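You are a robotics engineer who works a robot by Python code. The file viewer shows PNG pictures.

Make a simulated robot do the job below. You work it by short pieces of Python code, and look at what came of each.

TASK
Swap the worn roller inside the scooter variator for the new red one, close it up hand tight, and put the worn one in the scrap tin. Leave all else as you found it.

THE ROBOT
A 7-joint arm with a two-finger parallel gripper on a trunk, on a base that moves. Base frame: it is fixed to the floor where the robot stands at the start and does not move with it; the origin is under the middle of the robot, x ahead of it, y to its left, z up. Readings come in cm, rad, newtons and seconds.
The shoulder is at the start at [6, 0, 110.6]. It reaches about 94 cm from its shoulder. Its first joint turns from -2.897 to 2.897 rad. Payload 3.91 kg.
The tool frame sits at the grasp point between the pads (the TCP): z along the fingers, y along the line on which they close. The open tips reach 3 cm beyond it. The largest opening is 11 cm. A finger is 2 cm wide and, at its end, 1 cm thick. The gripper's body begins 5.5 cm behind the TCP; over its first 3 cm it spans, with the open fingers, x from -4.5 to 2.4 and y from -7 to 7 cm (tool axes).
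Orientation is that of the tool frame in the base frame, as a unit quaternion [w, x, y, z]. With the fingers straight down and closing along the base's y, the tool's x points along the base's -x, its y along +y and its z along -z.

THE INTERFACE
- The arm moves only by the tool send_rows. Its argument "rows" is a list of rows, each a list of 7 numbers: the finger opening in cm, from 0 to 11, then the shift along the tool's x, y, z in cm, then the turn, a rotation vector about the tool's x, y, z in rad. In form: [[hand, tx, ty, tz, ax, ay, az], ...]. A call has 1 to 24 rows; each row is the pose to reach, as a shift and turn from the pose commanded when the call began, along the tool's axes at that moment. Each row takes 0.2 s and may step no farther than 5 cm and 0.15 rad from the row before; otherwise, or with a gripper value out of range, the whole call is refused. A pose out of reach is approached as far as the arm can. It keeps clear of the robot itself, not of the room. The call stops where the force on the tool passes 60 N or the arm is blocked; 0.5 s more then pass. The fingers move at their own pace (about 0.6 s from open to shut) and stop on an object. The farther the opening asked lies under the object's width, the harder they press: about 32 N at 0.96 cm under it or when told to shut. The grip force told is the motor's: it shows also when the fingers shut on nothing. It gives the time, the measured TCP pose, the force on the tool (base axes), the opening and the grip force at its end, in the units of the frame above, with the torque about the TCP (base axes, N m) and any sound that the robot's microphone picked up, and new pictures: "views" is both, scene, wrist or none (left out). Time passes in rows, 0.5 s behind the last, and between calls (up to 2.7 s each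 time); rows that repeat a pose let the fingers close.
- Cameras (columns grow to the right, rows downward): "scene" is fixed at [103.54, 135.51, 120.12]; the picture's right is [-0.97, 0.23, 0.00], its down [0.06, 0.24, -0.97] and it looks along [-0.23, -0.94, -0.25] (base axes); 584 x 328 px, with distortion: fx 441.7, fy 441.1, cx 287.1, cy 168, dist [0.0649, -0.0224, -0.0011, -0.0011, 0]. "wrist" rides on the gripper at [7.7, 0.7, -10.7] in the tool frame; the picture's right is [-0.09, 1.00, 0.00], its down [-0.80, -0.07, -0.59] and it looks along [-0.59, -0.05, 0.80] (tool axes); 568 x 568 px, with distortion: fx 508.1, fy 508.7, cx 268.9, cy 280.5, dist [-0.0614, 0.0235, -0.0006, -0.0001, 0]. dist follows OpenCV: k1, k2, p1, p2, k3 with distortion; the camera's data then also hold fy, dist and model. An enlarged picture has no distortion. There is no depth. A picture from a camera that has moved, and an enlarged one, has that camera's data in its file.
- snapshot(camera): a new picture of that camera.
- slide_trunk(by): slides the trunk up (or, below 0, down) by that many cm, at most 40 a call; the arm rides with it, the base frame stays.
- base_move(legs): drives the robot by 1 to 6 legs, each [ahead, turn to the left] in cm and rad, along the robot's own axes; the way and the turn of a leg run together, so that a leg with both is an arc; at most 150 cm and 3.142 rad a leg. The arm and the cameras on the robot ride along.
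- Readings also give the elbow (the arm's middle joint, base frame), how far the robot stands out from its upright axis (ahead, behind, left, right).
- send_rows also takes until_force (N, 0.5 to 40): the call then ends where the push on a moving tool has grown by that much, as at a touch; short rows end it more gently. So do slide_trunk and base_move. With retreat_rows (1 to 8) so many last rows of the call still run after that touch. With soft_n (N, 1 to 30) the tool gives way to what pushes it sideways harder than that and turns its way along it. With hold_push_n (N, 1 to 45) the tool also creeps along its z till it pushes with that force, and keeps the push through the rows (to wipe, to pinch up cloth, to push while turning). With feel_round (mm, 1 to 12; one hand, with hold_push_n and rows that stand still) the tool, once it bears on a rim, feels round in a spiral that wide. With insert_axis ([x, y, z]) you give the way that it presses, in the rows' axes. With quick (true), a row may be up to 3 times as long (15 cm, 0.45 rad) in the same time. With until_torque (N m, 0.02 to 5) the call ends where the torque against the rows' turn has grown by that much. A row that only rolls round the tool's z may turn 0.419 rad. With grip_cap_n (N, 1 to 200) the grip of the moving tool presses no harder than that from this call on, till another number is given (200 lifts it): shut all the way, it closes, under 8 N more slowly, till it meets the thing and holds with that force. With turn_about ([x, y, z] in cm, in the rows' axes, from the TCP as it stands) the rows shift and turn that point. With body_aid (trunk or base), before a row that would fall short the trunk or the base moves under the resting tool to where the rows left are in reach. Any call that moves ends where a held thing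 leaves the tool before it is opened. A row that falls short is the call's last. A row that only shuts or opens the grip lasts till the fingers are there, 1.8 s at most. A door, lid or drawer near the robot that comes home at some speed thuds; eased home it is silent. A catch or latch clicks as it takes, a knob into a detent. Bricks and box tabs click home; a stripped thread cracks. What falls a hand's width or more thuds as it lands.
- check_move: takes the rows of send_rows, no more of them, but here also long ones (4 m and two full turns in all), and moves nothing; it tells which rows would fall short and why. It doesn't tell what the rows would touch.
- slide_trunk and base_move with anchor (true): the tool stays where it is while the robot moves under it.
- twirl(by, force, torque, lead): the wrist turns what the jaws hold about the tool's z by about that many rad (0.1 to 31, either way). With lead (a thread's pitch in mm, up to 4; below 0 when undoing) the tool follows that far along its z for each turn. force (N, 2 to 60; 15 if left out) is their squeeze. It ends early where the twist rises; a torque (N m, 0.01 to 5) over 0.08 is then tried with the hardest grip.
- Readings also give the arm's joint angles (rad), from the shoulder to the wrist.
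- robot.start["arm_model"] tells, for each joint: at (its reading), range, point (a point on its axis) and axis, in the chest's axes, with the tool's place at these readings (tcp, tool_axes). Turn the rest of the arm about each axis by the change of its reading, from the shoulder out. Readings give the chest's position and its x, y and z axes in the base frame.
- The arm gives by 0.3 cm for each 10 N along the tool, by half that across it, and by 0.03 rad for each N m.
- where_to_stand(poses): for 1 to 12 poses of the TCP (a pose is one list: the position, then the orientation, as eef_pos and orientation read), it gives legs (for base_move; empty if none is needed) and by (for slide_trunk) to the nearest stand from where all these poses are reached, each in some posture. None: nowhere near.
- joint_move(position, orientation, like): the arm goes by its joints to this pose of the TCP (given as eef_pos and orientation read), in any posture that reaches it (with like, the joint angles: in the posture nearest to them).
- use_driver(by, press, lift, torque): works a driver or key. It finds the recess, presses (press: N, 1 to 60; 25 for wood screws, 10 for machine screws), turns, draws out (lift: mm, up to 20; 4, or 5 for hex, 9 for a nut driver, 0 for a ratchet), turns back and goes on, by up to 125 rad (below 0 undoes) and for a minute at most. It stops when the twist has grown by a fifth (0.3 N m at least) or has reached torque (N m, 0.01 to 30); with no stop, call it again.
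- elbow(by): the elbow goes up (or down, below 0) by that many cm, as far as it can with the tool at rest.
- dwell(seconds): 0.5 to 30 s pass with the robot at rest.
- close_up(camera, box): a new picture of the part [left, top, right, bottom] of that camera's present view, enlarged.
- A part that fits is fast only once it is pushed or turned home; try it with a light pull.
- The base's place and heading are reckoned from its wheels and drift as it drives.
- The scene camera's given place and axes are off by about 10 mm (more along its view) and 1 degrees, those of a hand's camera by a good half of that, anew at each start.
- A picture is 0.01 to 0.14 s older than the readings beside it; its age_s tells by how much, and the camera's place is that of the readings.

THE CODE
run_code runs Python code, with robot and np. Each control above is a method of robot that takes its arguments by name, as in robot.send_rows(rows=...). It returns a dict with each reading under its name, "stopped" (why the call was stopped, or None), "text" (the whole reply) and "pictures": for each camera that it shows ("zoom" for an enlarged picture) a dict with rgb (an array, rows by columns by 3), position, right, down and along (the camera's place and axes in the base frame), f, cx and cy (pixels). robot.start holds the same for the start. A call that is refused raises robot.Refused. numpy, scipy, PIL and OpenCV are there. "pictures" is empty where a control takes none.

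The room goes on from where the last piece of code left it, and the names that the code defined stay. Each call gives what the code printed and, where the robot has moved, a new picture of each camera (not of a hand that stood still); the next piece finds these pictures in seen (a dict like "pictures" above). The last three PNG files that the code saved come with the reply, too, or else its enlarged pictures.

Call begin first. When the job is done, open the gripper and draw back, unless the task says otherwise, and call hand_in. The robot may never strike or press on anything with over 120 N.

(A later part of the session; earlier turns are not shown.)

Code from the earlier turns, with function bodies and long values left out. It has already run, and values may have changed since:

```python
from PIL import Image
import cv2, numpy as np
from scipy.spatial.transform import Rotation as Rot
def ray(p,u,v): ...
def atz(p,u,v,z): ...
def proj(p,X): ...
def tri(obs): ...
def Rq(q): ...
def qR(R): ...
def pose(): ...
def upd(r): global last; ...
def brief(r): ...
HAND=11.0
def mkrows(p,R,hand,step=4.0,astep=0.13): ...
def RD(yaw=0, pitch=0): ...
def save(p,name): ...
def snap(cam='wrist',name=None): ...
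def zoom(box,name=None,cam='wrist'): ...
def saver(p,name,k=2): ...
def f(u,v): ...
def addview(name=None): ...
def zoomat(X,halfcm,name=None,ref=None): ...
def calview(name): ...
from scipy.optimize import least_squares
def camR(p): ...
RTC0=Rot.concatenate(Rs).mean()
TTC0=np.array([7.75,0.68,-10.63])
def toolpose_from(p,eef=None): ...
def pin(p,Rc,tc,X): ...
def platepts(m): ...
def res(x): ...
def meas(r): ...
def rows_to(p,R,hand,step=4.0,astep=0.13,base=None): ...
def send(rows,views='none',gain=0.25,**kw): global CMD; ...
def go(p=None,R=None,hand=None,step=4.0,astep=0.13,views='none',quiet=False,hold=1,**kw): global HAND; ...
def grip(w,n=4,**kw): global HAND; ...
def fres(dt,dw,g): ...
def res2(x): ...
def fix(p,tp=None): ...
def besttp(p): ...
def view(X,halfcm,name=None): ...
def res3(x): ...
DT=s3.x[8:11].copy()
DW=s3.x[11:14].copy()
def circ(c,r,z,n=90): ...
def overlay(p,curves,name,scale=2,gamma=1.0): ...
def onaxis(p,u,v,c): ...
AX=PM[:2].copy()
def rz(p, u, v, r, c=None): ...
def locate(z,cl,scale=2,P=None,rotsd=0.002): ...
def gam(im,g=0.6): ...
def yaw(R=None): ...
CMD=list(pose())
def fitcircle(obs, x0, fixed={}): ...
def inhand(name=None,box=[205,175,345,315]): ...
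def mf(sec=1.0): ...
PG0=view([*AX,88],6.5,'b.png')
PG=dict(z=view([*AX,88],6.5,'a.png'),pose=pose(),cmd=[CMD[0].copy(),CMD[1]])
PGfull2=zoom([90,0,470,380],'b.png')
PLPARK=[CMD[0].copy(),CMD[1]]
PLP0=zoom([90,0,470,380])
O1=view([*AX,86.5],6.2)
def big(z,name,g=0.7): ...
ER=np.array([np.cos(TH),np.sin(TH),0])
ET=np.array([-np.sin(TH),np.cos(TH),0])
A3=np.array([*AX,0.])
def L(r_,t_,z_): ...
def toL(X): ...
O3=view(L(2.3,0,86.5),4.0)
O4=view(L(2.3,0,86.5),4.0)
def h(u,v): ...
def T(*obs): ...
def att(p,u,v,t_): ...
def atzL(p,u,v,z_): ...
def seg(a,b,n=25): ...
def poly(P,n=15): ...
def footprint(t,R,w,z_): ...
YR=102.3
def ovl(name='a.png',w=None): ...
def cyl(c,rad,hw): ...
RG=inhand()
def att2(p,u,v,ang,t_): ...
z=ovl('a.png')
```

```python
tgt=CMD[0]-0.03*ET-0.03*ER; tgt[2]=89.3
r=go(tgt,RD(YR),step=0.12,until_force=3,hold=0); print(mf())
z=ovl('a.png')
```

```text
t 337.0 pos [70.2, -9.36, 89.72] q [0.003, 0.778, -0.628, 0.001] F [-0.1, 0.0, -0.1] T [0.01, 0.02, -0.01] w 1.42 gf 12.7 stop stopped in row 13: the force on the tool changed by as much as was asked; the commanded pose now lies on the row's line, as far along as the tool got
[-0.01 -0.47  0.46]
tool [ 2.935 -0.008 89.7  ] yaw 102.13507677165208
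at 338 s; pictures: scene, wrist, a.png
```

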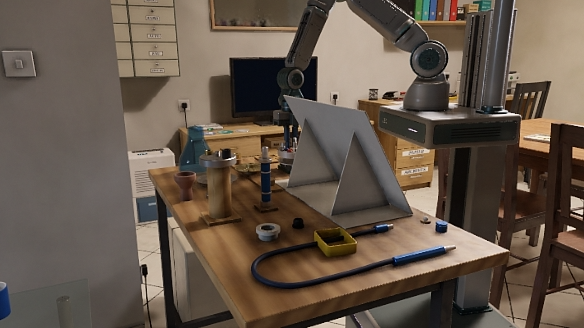

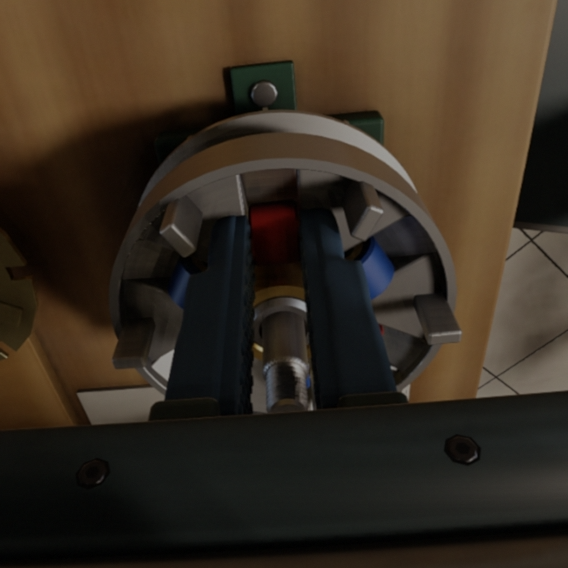

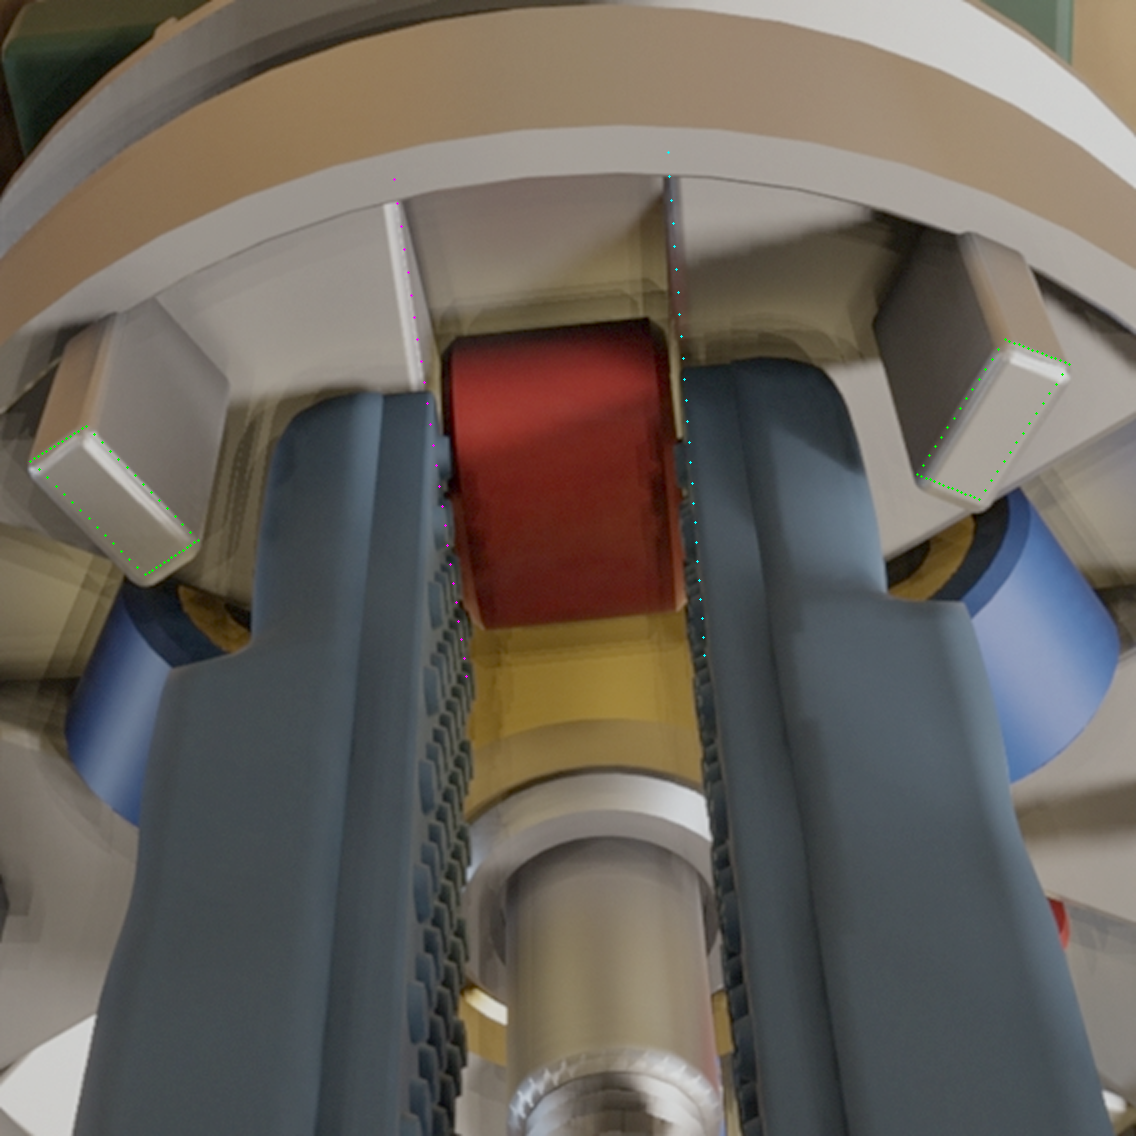

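```python
grip(1.95)
tgt=CMD[0].copy(); tgt[2]=92.5
go(tgt,RD(YR),step=0.4,until_force=4)
go(L(2.5,0,96),RD(YR),step=1.5,quiet=True)
grip(8)
N3=view(L(2.3,0,86.5),4.0); big(N3,'a.png')
go(L(1,-1,99),RD(50),quiet=True)
go([AX[0]-0.5,AX[1],98],RD(12.3))
N1=view([*AX,86.5],6.2); big(N1,'b.png')
```

```text
t 339.2 pos [70.19, -9.36, 89.71] q [0.0, 0.778, -0.628, 0.002] F [-0.3, -0.5, 0.2] T [-0.01, 0.0, 0.03] w 1.91 gf 0.0 stop None
t 341.0 pos [70.07, -9.23, 92.45] q [-0.004, 0.781, -0.624, 0.0] F [-0.5, -0.4, 0.3] T [0.0, -0.01, 0.02] w 1.91 gf 0.1 stop None
t 343.6 pos [70.13, -8.97, 96.06] q [-0.002, 0.779, -0.626, 0.001] F [0.4, -0.8, 0.0] T [0.01, 0.03, 0.03] w 7.99 gf 0.1 stop None
t 347.7 pos [68.98, -6.4, 97.96] q [0.0, -0.107, 0.994, -0.001] F [-0.2, 0.4, -0.5] T [-0.01, 0.0, 0.02] w 7.99 gf 0.0 stop None
at 348 s; pictures: scene, wrist, a.png, b.png
```

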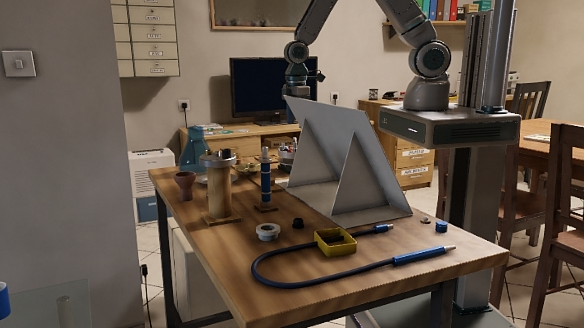

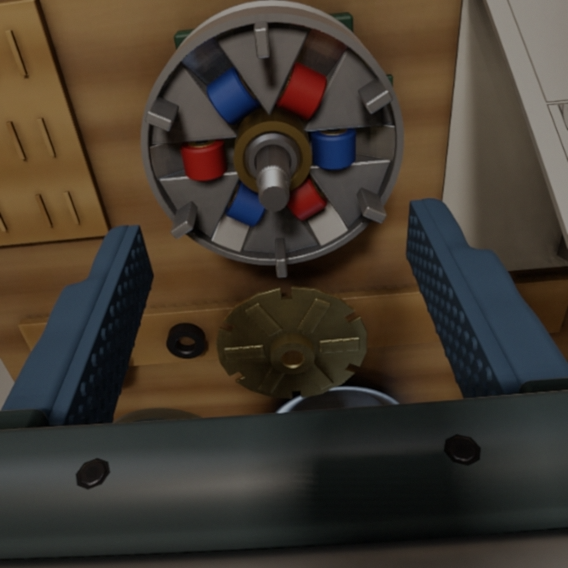

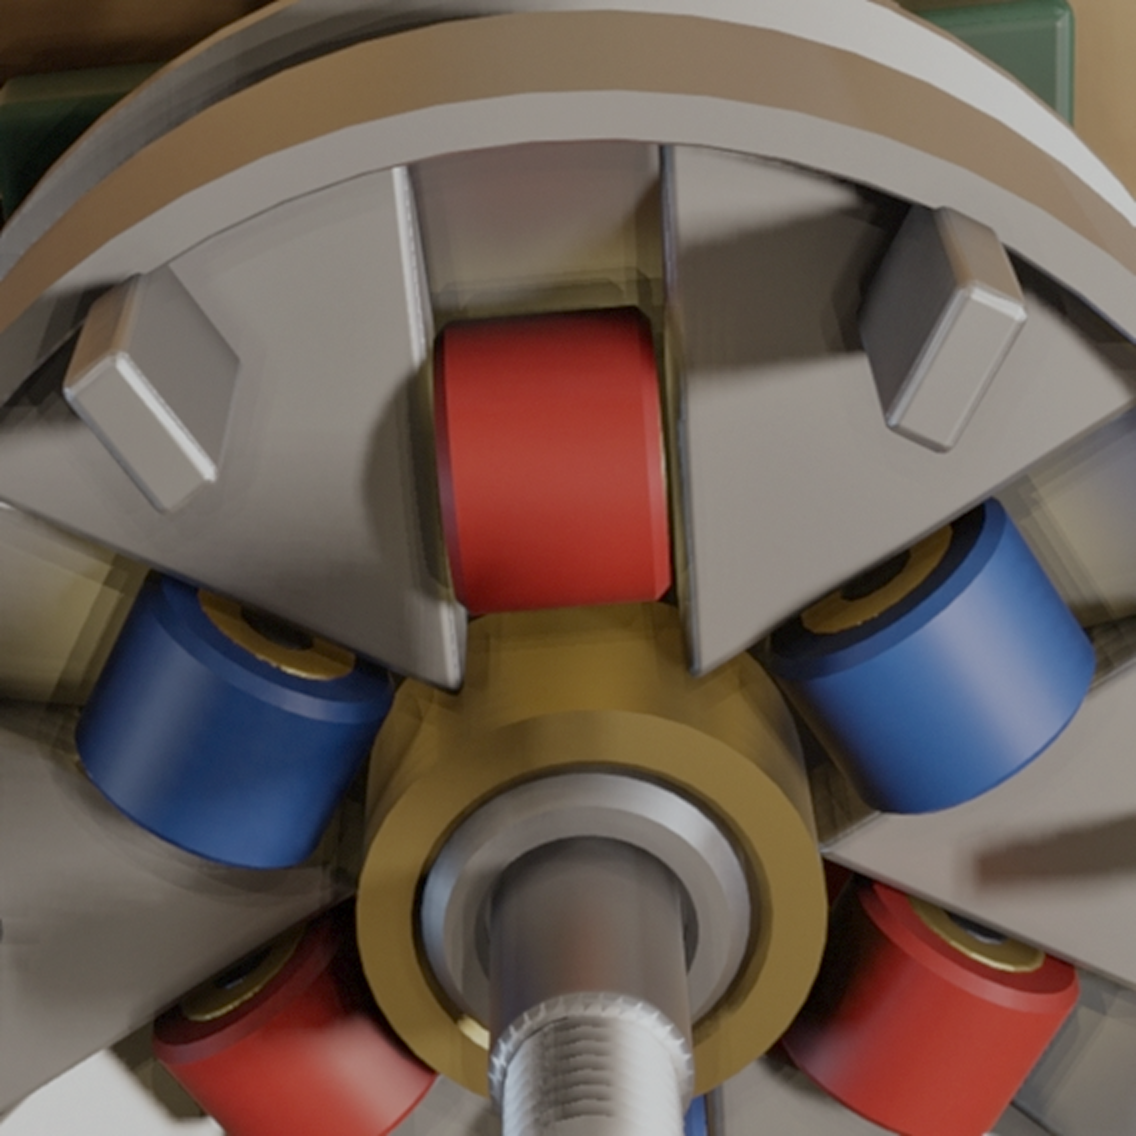

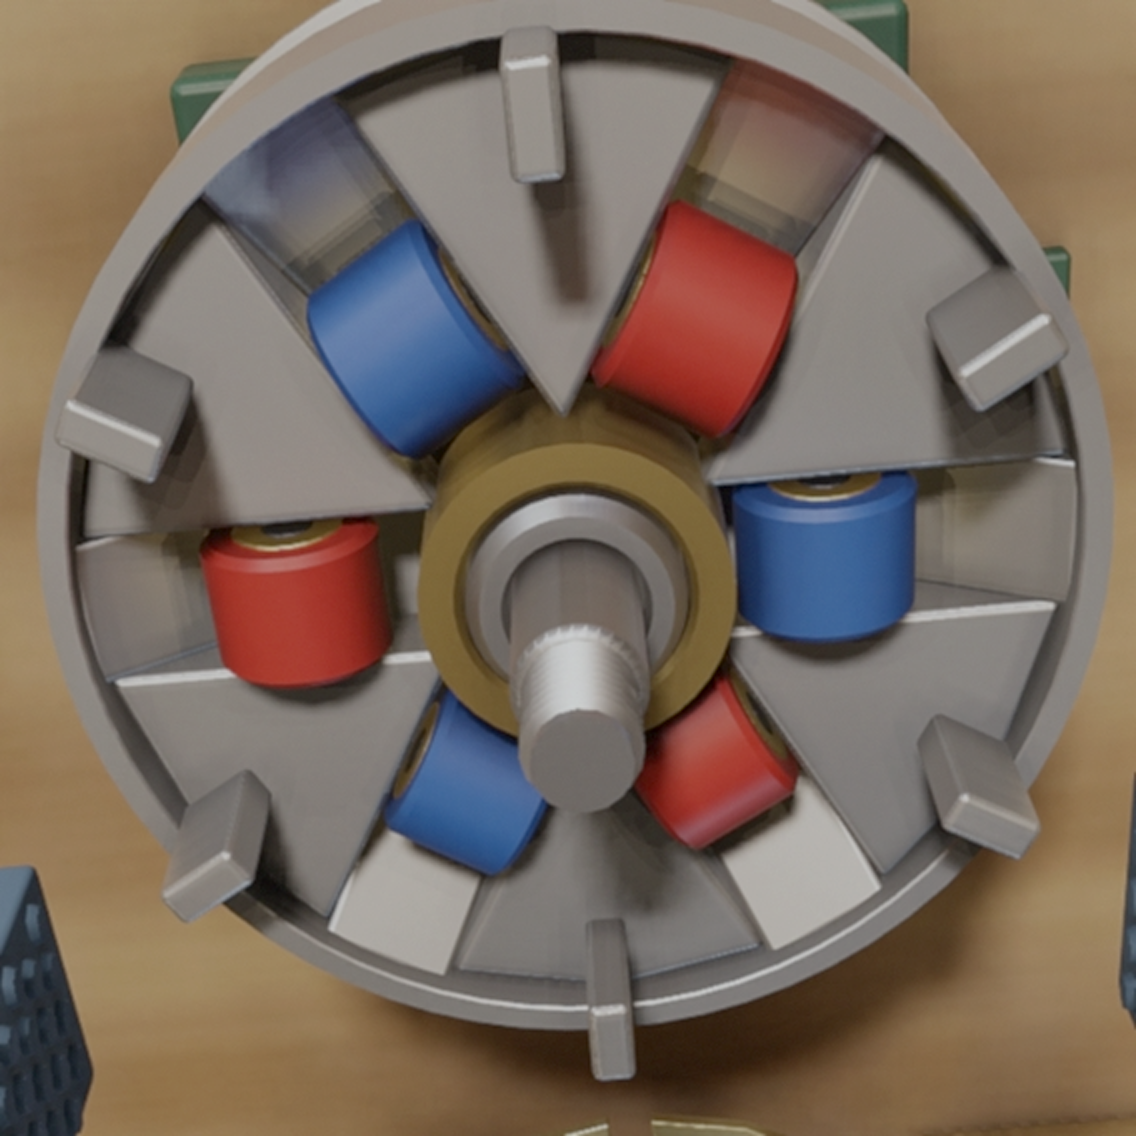

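```python
print('shaft tip',onaxis(N1,*h(584,760),AX),'hub',onaxis(N1,*h(578,592),AX))
print('new',att2(N1,287,520,282.3,-0.7),'blue opp',att2(N1,827,477,102.3,0.72))
print('old worn',att2(O1,295,302,282.3,-0.75),att2(O1,817,250,102.3,0.72))
for p,name,pts in [(N3,'N3',[(450,322),(640,307),(470,614),(658,601)]),(O3,'O3',[(458,328),(640,312),(480,622),(665,610)])]:
    print(name,[atzL(p,*uv,86.35) for uv in pts])
go(L(2.8,-6.5,95.5),RD(12.3,22))
N2=view(L(2.3,0,86.5),4.0); big(N2,'a.png')
```

```text
shaft tip [69.544 -6.403 90.972] hub [69.545 -6.407 86.975]
new (np.float64(3.114185594138042), np.float64(85.79600715643114)) blue opp (np.float64(2.92512572321178), np.float64(86.23318109412693))
old worn (np.float64(3.0229169476991022), np.float64(85.55969633021641)) (np.float64(2.8935839719615486), np.float64(85.5583337377656))
N3 [array([ 4.122,  0.63 , 86.35 ]), array([ 4.1  , -0.667, 86.35 ]), array([ 1.995,  0.725, 86.35 ]), array([ 1.963, -0.637, 86.35 ])]
O3 [array([ 4.061,  0.591, 86.35 ]), array([ 4.042, -0.655, 86.35 ]), array([ 1.907,  0.681, 86.35 ]), array([ 1.859, -0.663, 86.35 ])]
t 348.8 pos [63.75, -10.64, 95.48] q [0.192, -0.103, 0.976, 0.02] F [-0.3, 0.0, 0.0] T [-0.02, 0.01, -0.01] w 7.99 gf 0.1 stop None
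at 349 s; pictures: scene, wrist, a.png
```

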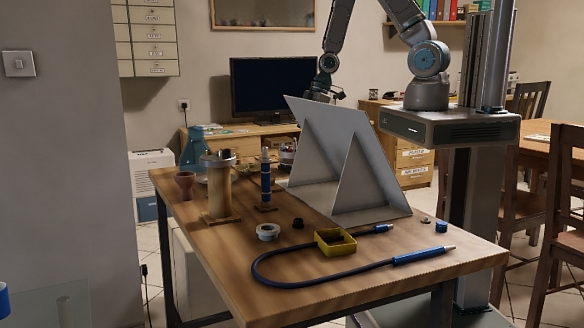

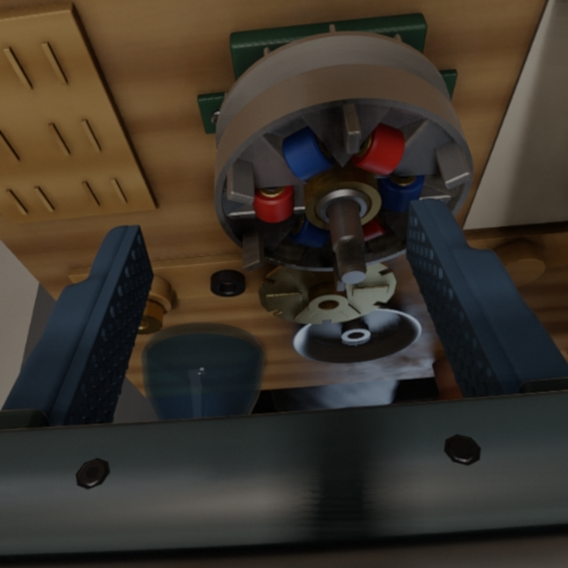

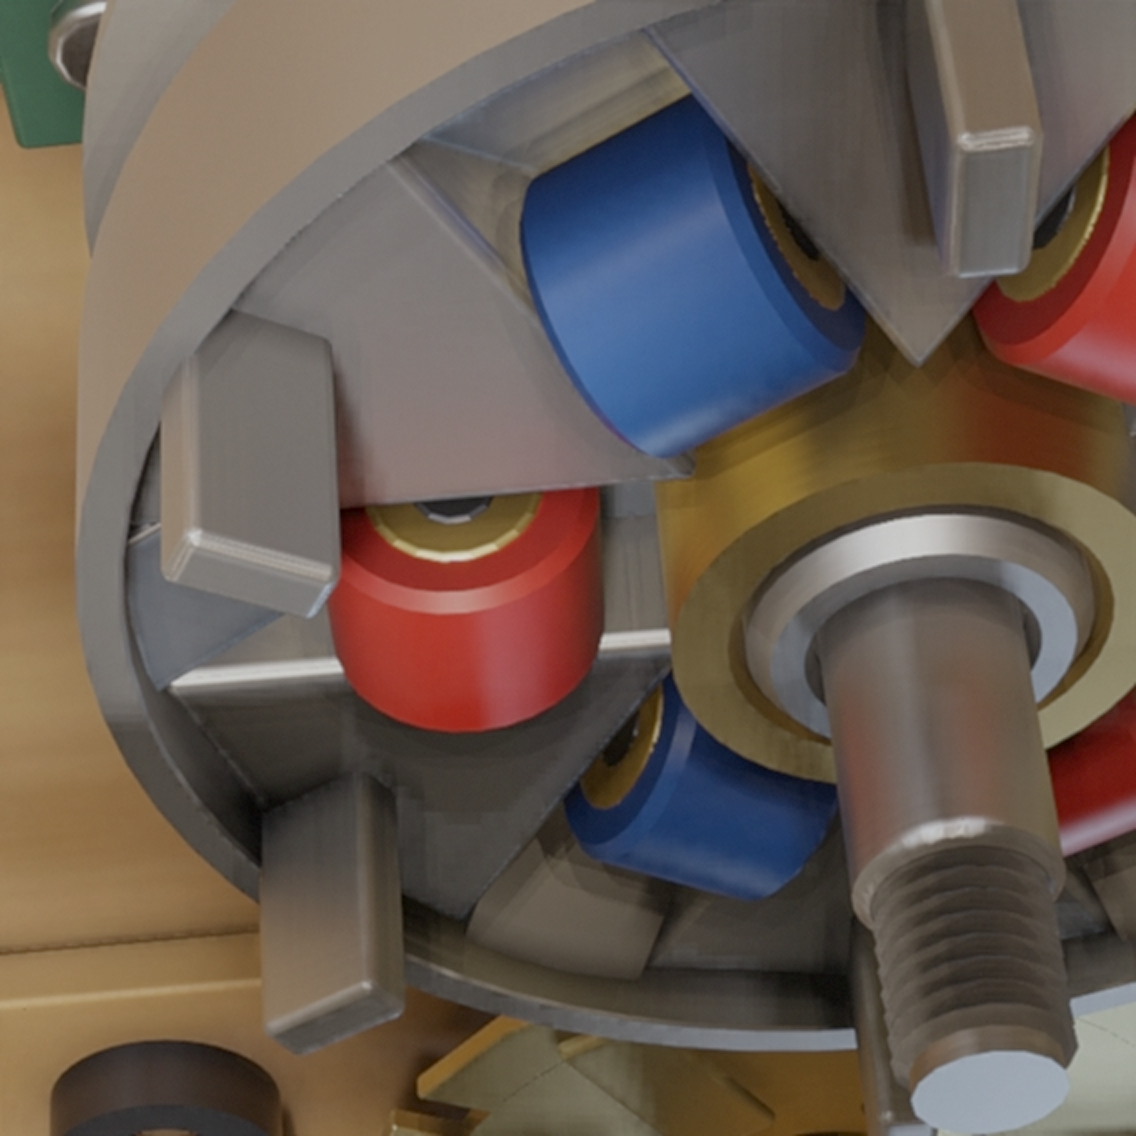

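```python
go([AX[0],AX[1]-1,99],RD(12.3),quiet=True,hand=4.4)
go([85.05,-6.5,99],RD(12.3),quiet=True)
go([*PLPARK[0][:2],96],RD(12.3),quiet=True)
go([*PLPARK[0][:2],88.5],RD(12.3),step=2,until_force=5)
go([*PLPARK[0][:2],86.33],RD(12.3),step=0.4,until_force=4)
z=zoom([90,0,470,380]); Image.fromarray(np.hstack([PLP0['rgb'],z['rgb']])).save('a.png')
def shift(a,b,box):
    l,t,r_,bt=box
    def g_(p):
        g=cv2.cvtColor(p['rgb'],cv2.COLOR_RGB2GRAY).astype(np.float32); g=cv2.GaussianBlur(g,(0,0),1.0)
        return np.hypot(cv2.Sobel(g,cv2.CV_32F,1,0),cv2.Sobel(g,cv2.CV_32F,0,1))
    A=g_(a)[t:bt,l:r_];B=g_(b)
    m=25; l0,t0=max(l-m,0),max(t-m,0); Rr=cv2.matchTemplate(B[t0:bt+m,l0:r_+m],A,cv2.TM_CCOEFF_NORMED)
    y,x=np.unravel_index(Rr.argmax(),Rr.shape); 
    def sub(a,b,c): return 0.5*(a-c)/(a-2*b+c)
    dx=sub(*Rr[y,x-1:x+2]) if 0<x<Rr.shape[1]-1 else 0; dy=sub(*Rr[y-1:y+2,x]) if 0<y<Rr.shape[0]-1 else 0
    return round(float(x+dx+l0-l),2),round(float(y+dy+t0-t),2),round(float(Rr.max()),2)
PB=[(100,150,255,305),(285,130,420,295),(50,340,140,400),(420,305,505,375),(225,335,330,415)]
for b in PB: print(shift(PLP0,z,b))
```

```text
t 355.9 pos [85.11, -3.26, 88.44] q [0.003, -0.107, 0.994, 0.001] F [0.3, -0.1, 0.5] T [0.0, 0.01, -0.03] w 4.39 gf 0.0 stop None
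t 357.6 pos [84.91, -3.23, 86.24] q [0.003, -0.107, 0.994, 0.001] F [1.0, -0.1, 0.7] T [-0.01, -0.02, -0.02] w 4.39 gf 0.1 stop None
(-4.87, 6.39, 0.92)
(-7.02, 6.3, 0.94)
(-2.98, 4.67, 0.94)
(-5.98, 3.93, 0.9)
(-5.06, 4.08, 0.98)
at 358 s; pictures: scene, wrist, a.png
```

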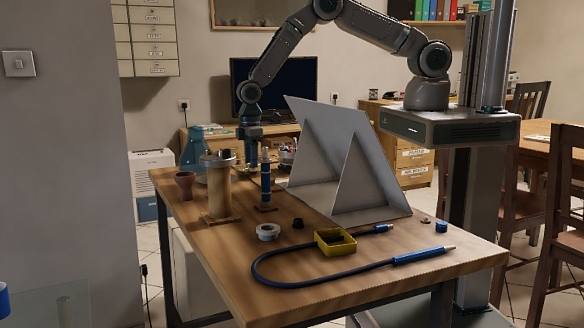

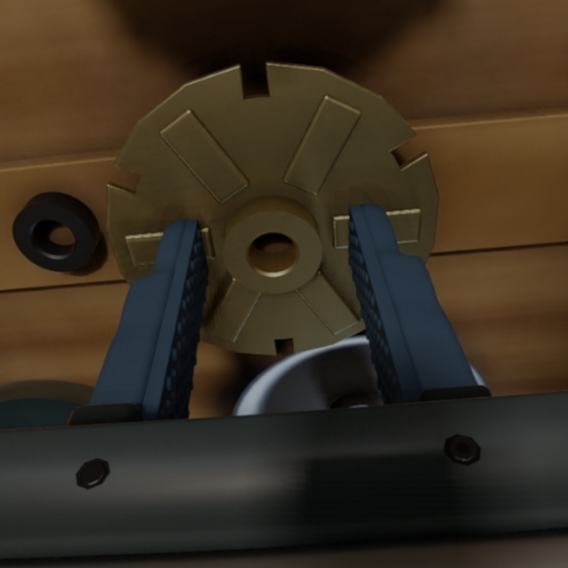

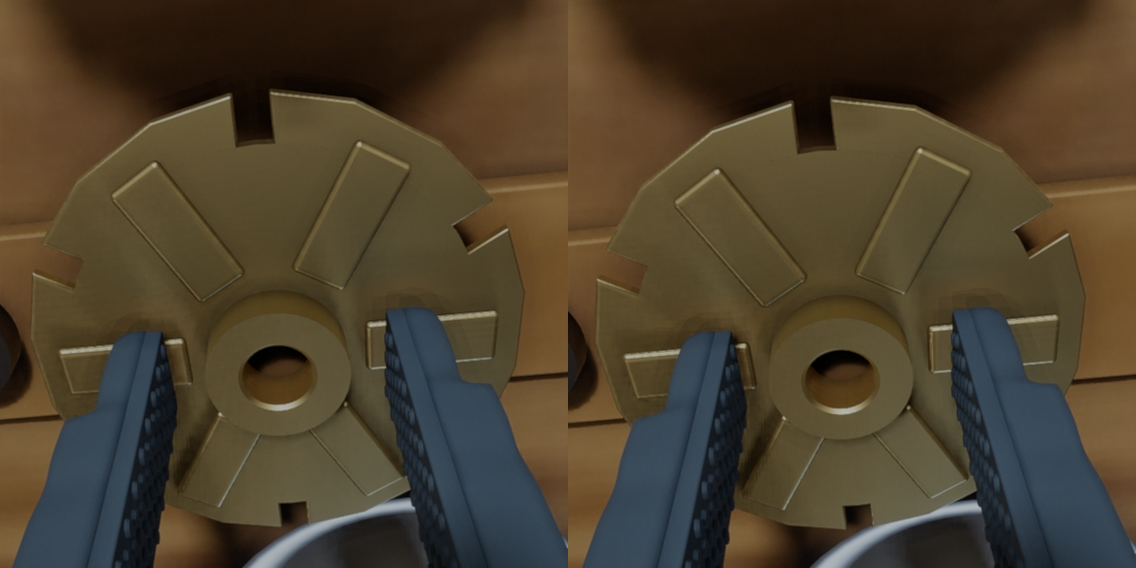

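```python
def toolcam(p):
    q=dict(p); Rc=(Rot.from_rotvec(DW)*RTC0).as_matrix(); q['position']=TTC0+DT; q['right'],q['down'],q['along']=Rc.T; return q
def relpose(ref,cur,boxes,zt,useyaw=True):
    # tool displacement (tool axes) of cur relative to ref, from features on tool plane z=zt (per box)
    a=toolcam(ref);b=toolcam(cur); X=[];U=[]
    zt=np.broadcast_to(zt,len(boxes))
    for bx,z_ in zip(boxes,zt):
        dx,dy,sc=shift(ref,cur,bx)
        if sc<0.55: continue
        c=((bx[0]+bx[2]-1)/2,(bx[1]+bx[3]-1)/2); X.append(atz(a,*c,z_)); U.append((c[0]+dx,c[1]+dy))
    X=np.array(X);U=np.array(U)
    def f_(e): return np.r_[(proj(b,Rot.from_rotvec([0,0,e[3]]).inv().apply(X-e[:3]))-U).ravel(),e[2]/0.3,e[3]/(0.05 if useyaw else 1e-4)]
    s_=least_squares(f_,np.zeros(4)); print('rel',s_.x[:3],'yaw deg',round(np.degrees(s_.x[3]),2),'n',len(X),'rms',round(np.std(s_.fun[:-2]),2)); return s_.x
for it in range(3):
    e=relpose(PLP0,z,PB,3.3)
    if np.linalg.norm(e[:2])<0.04 and abs(e[2])<0.06: break
    send([[HAND,-e[0],-e[1],-e[2]*0.7,0,0,-e[3]]]*2,gain=0); z=zoom([90,0,470,380])
print(mf())
r=grip(0,n=7,grip_cap_n=200); print(mf())
r=go(CMD[0]+[0,0,3],step=0.5,until_force=8)
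z=zoom([90,0,470,380],'a.png')
PB2=[(100,150,255,305),(285,130,420,295),(50,340,130,400),(420,305,505,375),(225,335,330,415)]
e=relpose(PGfull2,z,PB2,3.3)
```

```text
rel [ 0.136  0.117 -0.06 ] yaw deg 0.21 n 5 rms 0.23
rel [ 0.017 -0.065 -0.117] yaw deg -0.48 n 5 rms 1.27
rel [-0.014  0.033 -0.026] yaw deg 0.38 n 5 rms 1.0
[-0.01  0.26  0.1 ]
t 361.4 pos [85.13, -3.18, 86.23] q [-0.004, -0.106, 0.994, 0.002] F [-0.4, -0.1, 0.0] T [0.03, 0.0, -0.01] w 2.91 gf 32.1 stop None
[-0.02  0.27  0.17]
t 364.1 pos [85.11, -3.24, 89.14] q [-0.004, -0.106, 0.994, 0.002] F [0.6, -0.4, -1.5] T [0.0, -0.02, 0.04] w 2.91 gf 31.9 stop None
rel [-0.062  0.012  0.041] yaw deg 0.22 n 5 rms 0.66
at 364 s; pictures: scene, wrist, a.png
```

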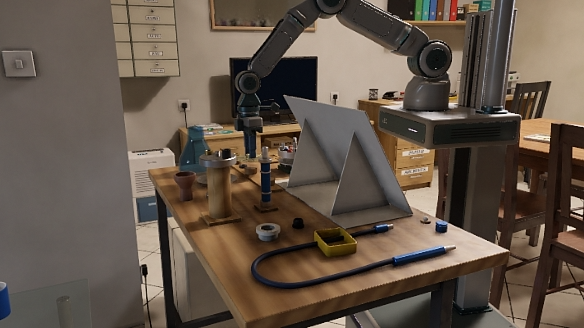

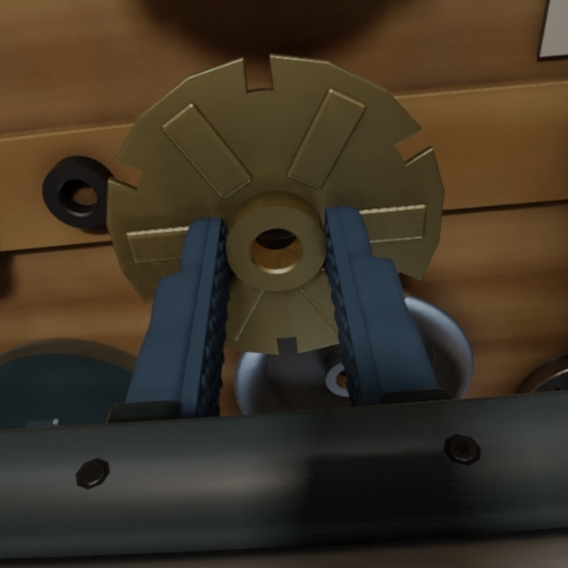

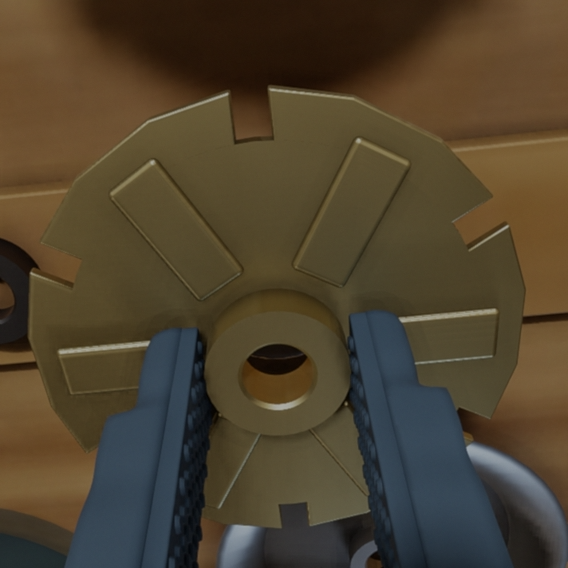

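```python
go([*PLPARK[0][:2],97],RD(12.3),step=2,quiet=True)
go([85.05,-6.5,98],RD(12.3),step=2,quiet=True)
go([*AX,98],RD(12.3),step=2,quiet=True)
go([*AX,95.0],RD(12.3),step=0.7,until_force=4)
z=zoom([90,0,470,380]); Image.fromarray(np.hstack([PGfull2['rgb'],z['rgb']])).save('a.png')
for b in [(232,22,280,88),(100,36,150,80),(365,8,420,50),(445,120,490,178)]: print(shift(PGfull2,z,b))
print(relpose(PGfull2,z,PB2,3.3))
```

```text
t 369.9 pos [69.58, -6.49, 95.25] q [0.0, -0.107, 0.994, -0.001] F [0.3, -0.3, -2.2] T [0.01, 0.0, 0.0] w 2.91 gf 32.1 stop None
(1.77, -4.08, 0.98)
(-1.03, -1.91, 0.93)
(-1.53, -2.44, 0.94)
(-0.17, -1.85, 0.95)
rel [-0.064  0.008  0.05 ] yaw deg 0.27 n 5 rms 0.4
[-0.064  0.008  0.05   0.005]
at 370 s; pictures: scene, wrist, a.png
```

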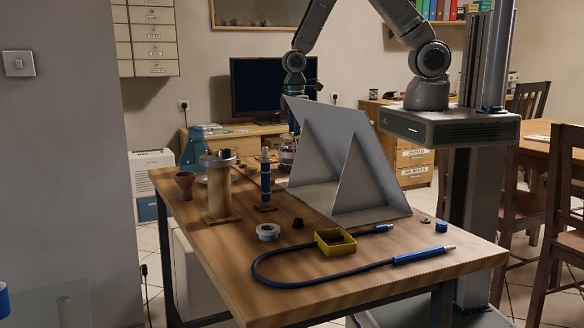

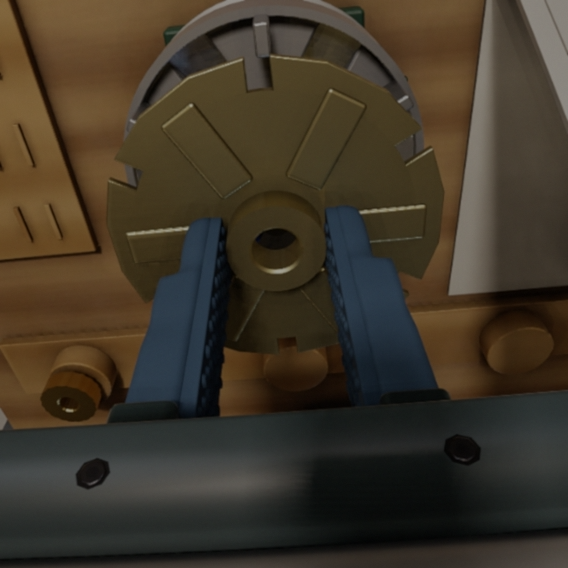

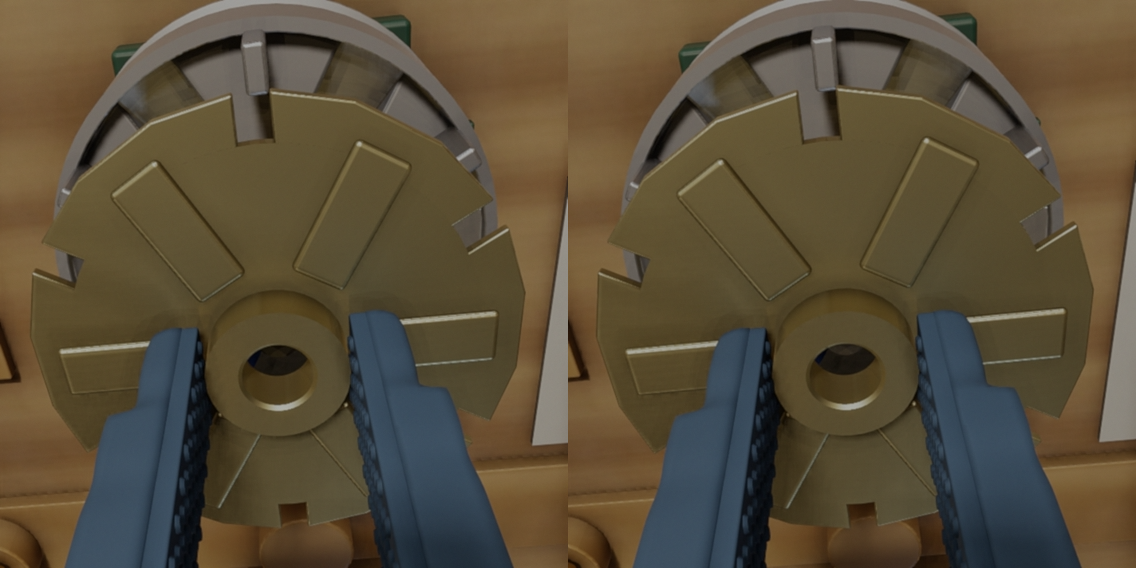

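```python
send([[HAND,0,0,0,0,0,0.012]]*2,gain=0)
RP=CMD[1]
r=go([AX[0],AX[1],92.4],RP,step=0.15,until_force=4); print(mf())
z=view([*AX,88.5],6.5); big(z,'a.png')
```

```text
t 374.2 pos [69.64, -6.53, 93.18] q [0.0, -0.102, 0.995, 0.0] F [0.4, 0.6, -0.2] T [0.02, -0.01, -0.02] w 2.91 gf 32.0 stop stopped in row 16: the force on the tool changed by as much as was asked; the commanded pose now lies on the row's line, as far along as the tool got
[ 0.89  0.49 -0.33]
at 375 s; pictures: scene, wrist, a.png
```

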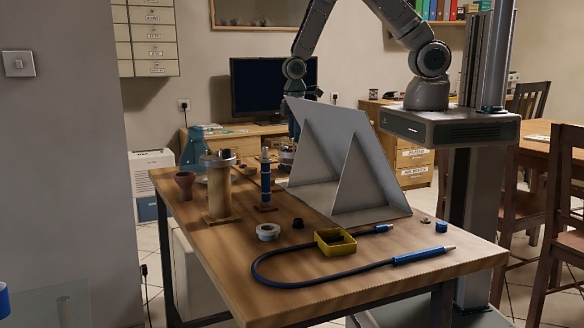

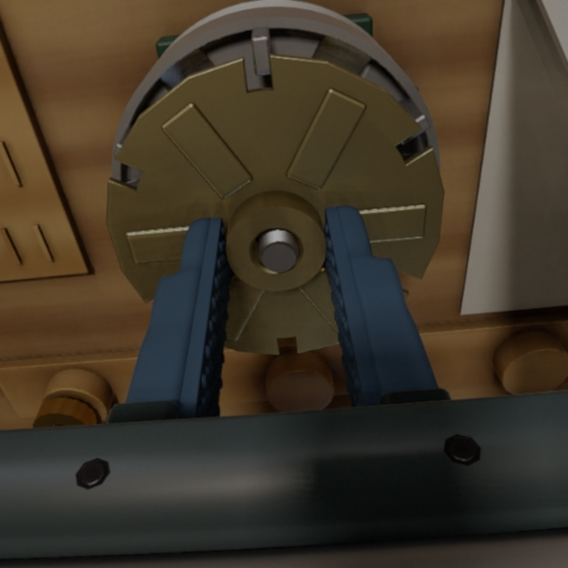

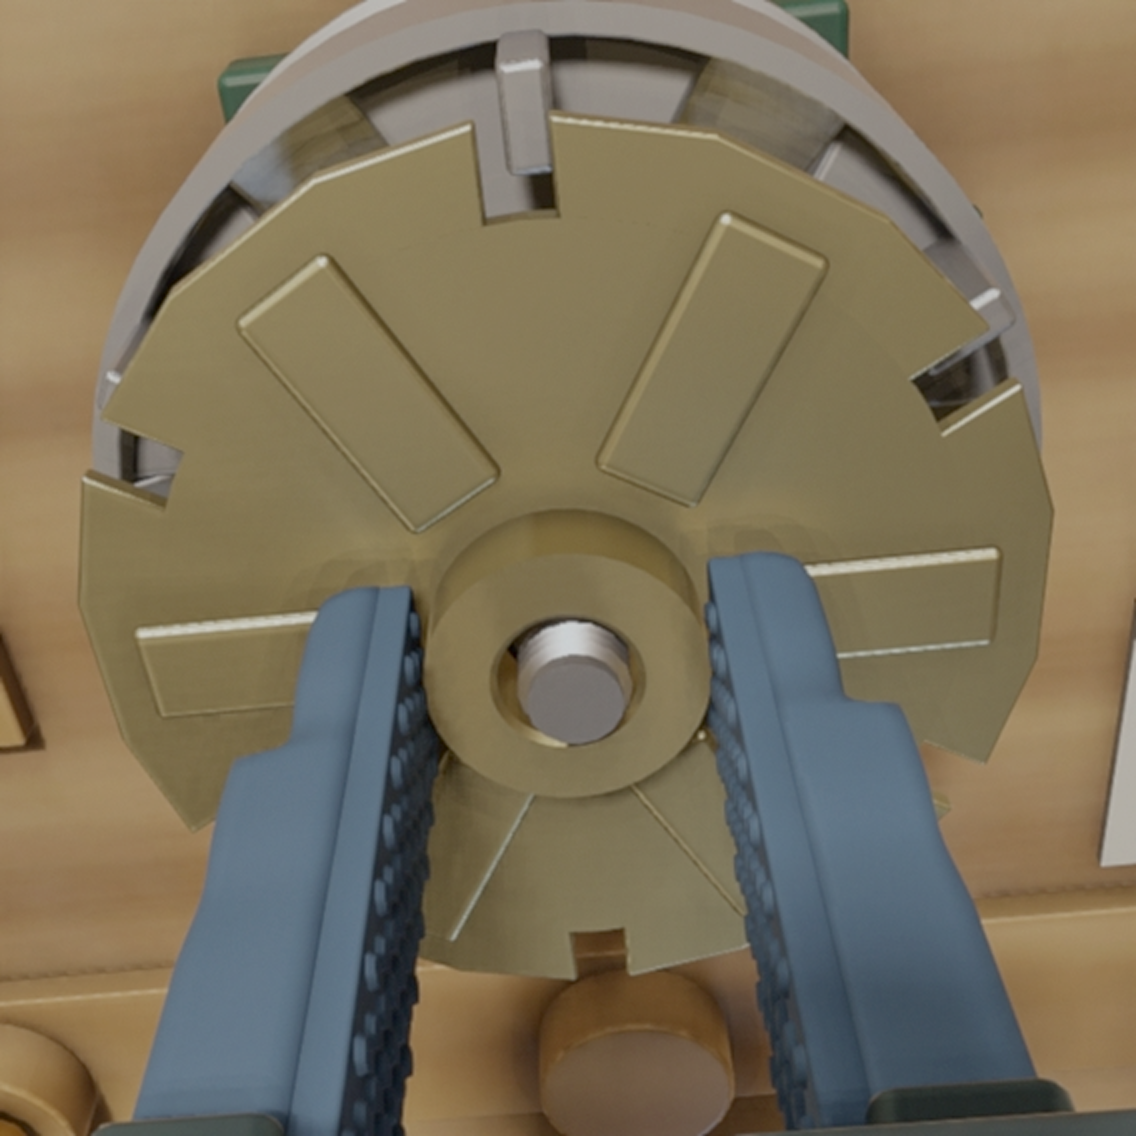

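```python
XYP=CMD[0][:2]+[0.04,0.09]
r=go([*XYP,93.3],RP,step=0.1); print(mf())
r=go([*XYP,92.3],RP,step=0.12,until_force=4); print(mf())
z=view([*AX,88.5],6.5); big(z,'a.png')
```

```text
t 376.1 pos [69.57, -6.46, 93.14] q [0.0, -0.102, 0.995, -0.001] F [-0.3, 0.6, -1.5] T [0.01, -0.05, 0.0] w 2.91 gf 31.3 stop None
[ 0.19  0.04 -1.31]
t 379.3 pos [69.66, -6.42, 92.17] q [0.0, -0.102, 0.995, -0.001] F [0.7, 0.3, -1.1] T [-0.02, 0.01, 0.0] w 2.91 gf 31.9 stop None
[ 0.03 -0.02 -1.35]
at 380 s; pictures: scene, wrist, a.png
```

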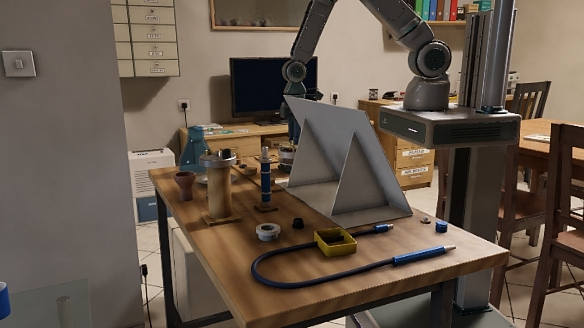

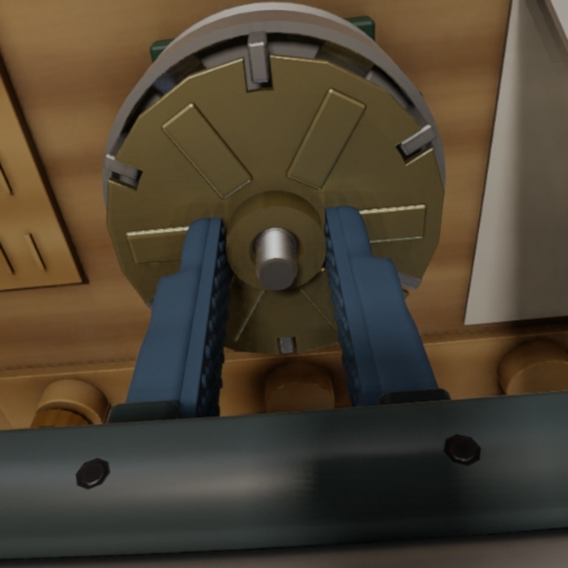

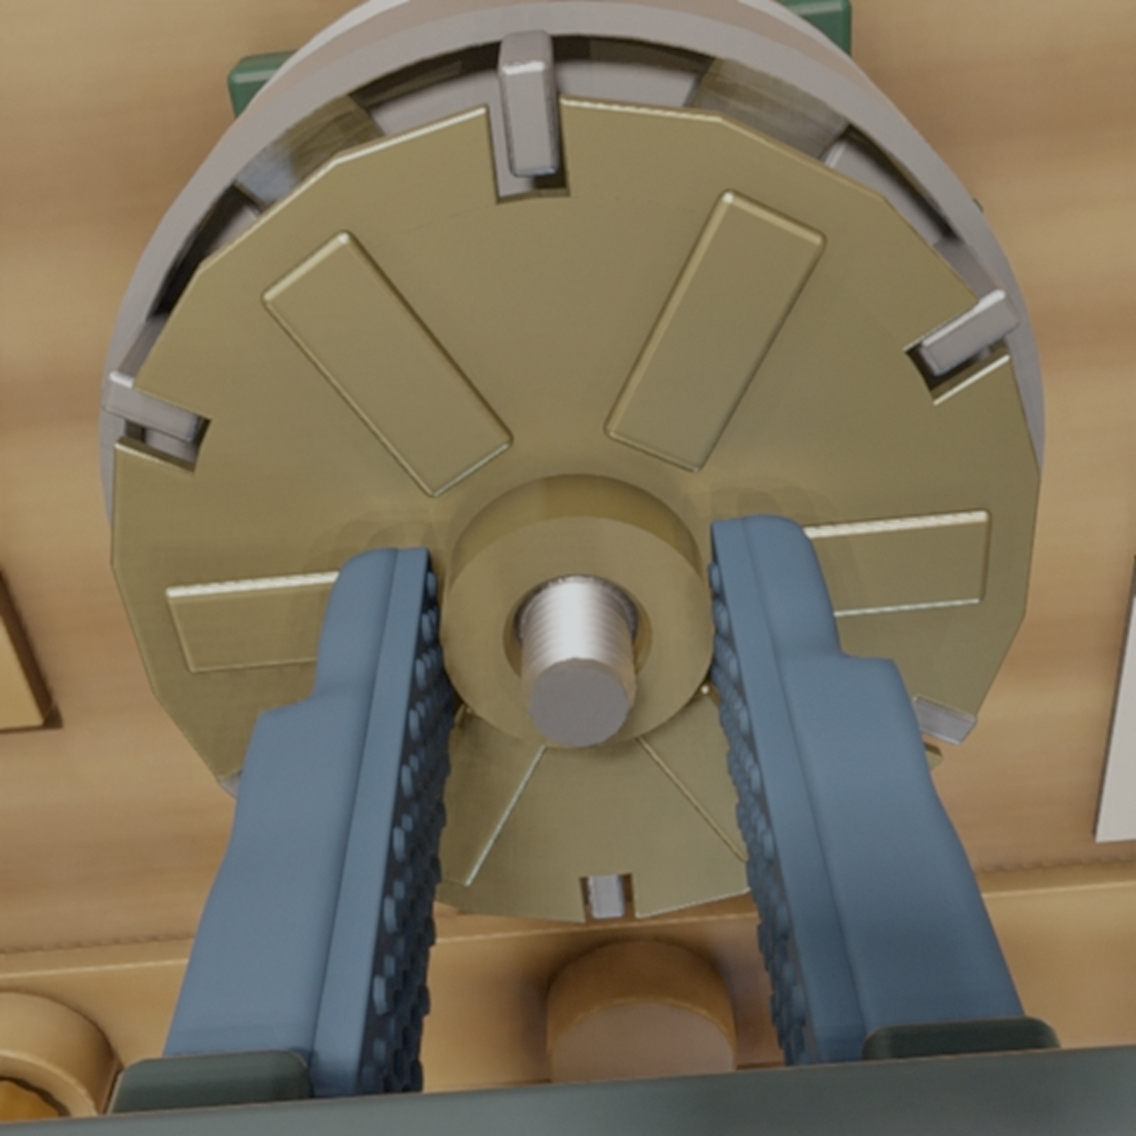

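```python
tgt=CMD[0].copy(); tgt[2]=90.7
r=go(tgt,CMD[1],step=0.12,until_force=5,hold=0); print(mf())
z=view([*AX,88],6.5); Image.fromarray(np.hstack([PG['z']['rgb'],z['rgb']])).save('a.png'); print(z['tp'][0],PG['z']['tp'][0])
```

```text
t 383.2 pos [69.82, -6.42, 91.21] q [0.0, -0.102, 0.995, -0.001] F [0.2, 1.0, -1.6] T [0.01, -0.03, 0.03] w 2.91 gf 31.5 stop stopped in row 12: the force on the tool changed by as much as was asked; the commanded pose now lies on the row's line, as far along as the tool got
[ 0.08 -0.31 -1.73]
[69.756 -6.477 91.215] [69.563 -6.521 91.188]
at 384 s; pictures: scene, wrist, a.png
```

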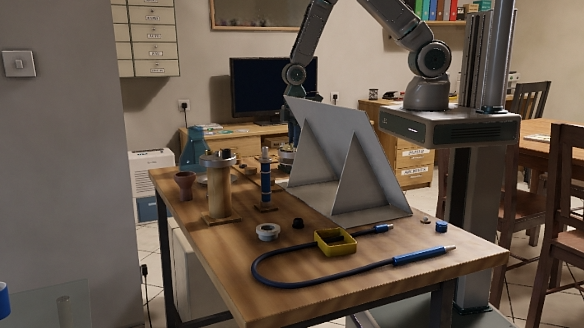

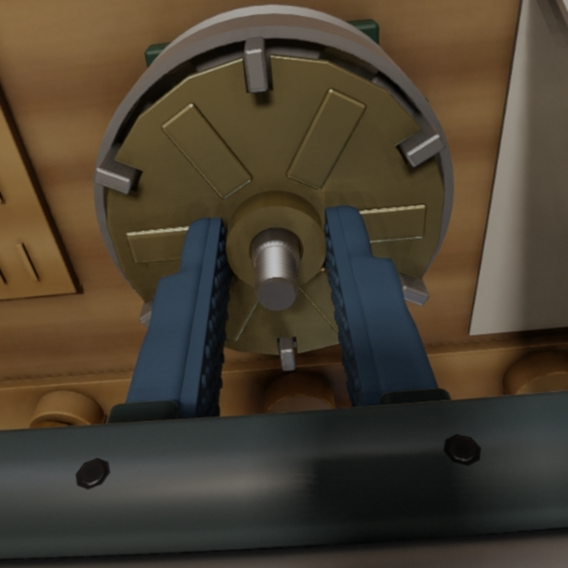

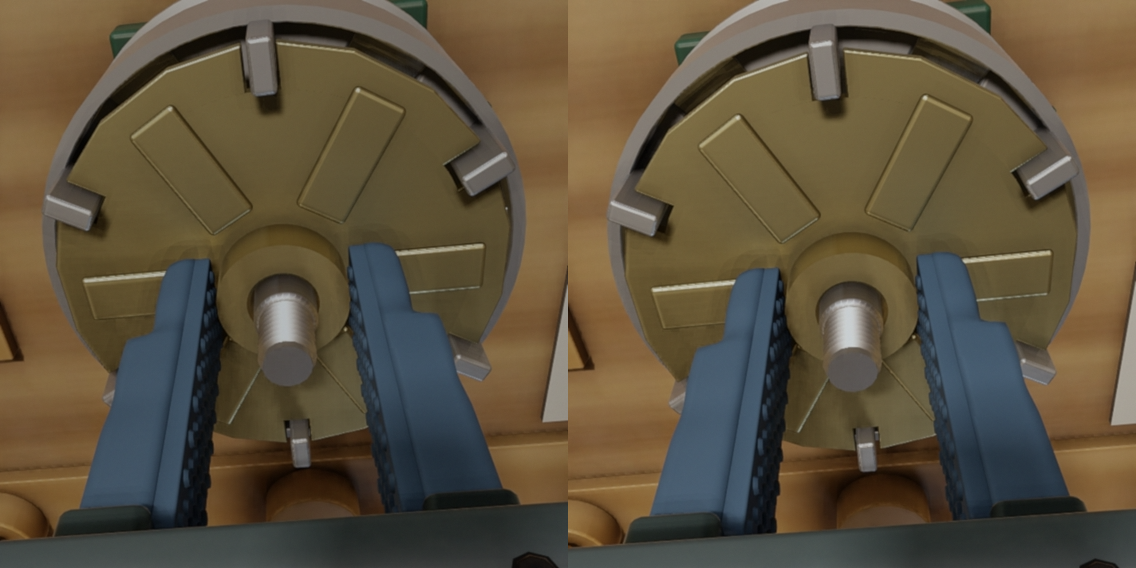

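```python
for k in range(3):
    r=send([[HAND,0,0,0.09,0,0,0]]*2,gain=0); f1=mf(); print(r['eef_pos'],f1)
    if f1[2]>2: break
assert f1[2]>1
send([[HAND,0,0,-0.12,0,0,0]]*2,gain=0); print(mf())
grip(4.4)
z=view([*AX,88],6.5); Image.fromarray(np.hstack([PG0['rgb'],z['rgb']])).save('a.png')
go(CMD[0]+[0,0,6],step=1.5)
```

```text
[69.83, -6.43, 91.19] [-0.33 -0.35 -0.13]
[69.83, -6.43, 91.19] [-0.33 -0.37  2.71]
[-0.19 -0.53  0.23]
t 389.9 pos [69.83, -6.42, 91.18] q [0.0, -0.102, 0.995, -0.001] F [0.0, 0.2, 0.2] T [0.01, 0.0, -0.01] w 4.44 gf 0.0 stop None
t 391.2 pos [69.83, -6.47, 97.04] q [0.0, -0.102, 0.995, -0.001] F [-0.1, -0.2, -0.6] T [0.01, 0.01, 0.01] w 4.44 gf 0.1 stop None
at 391 s; pictures: scene, wrist, a.png
```

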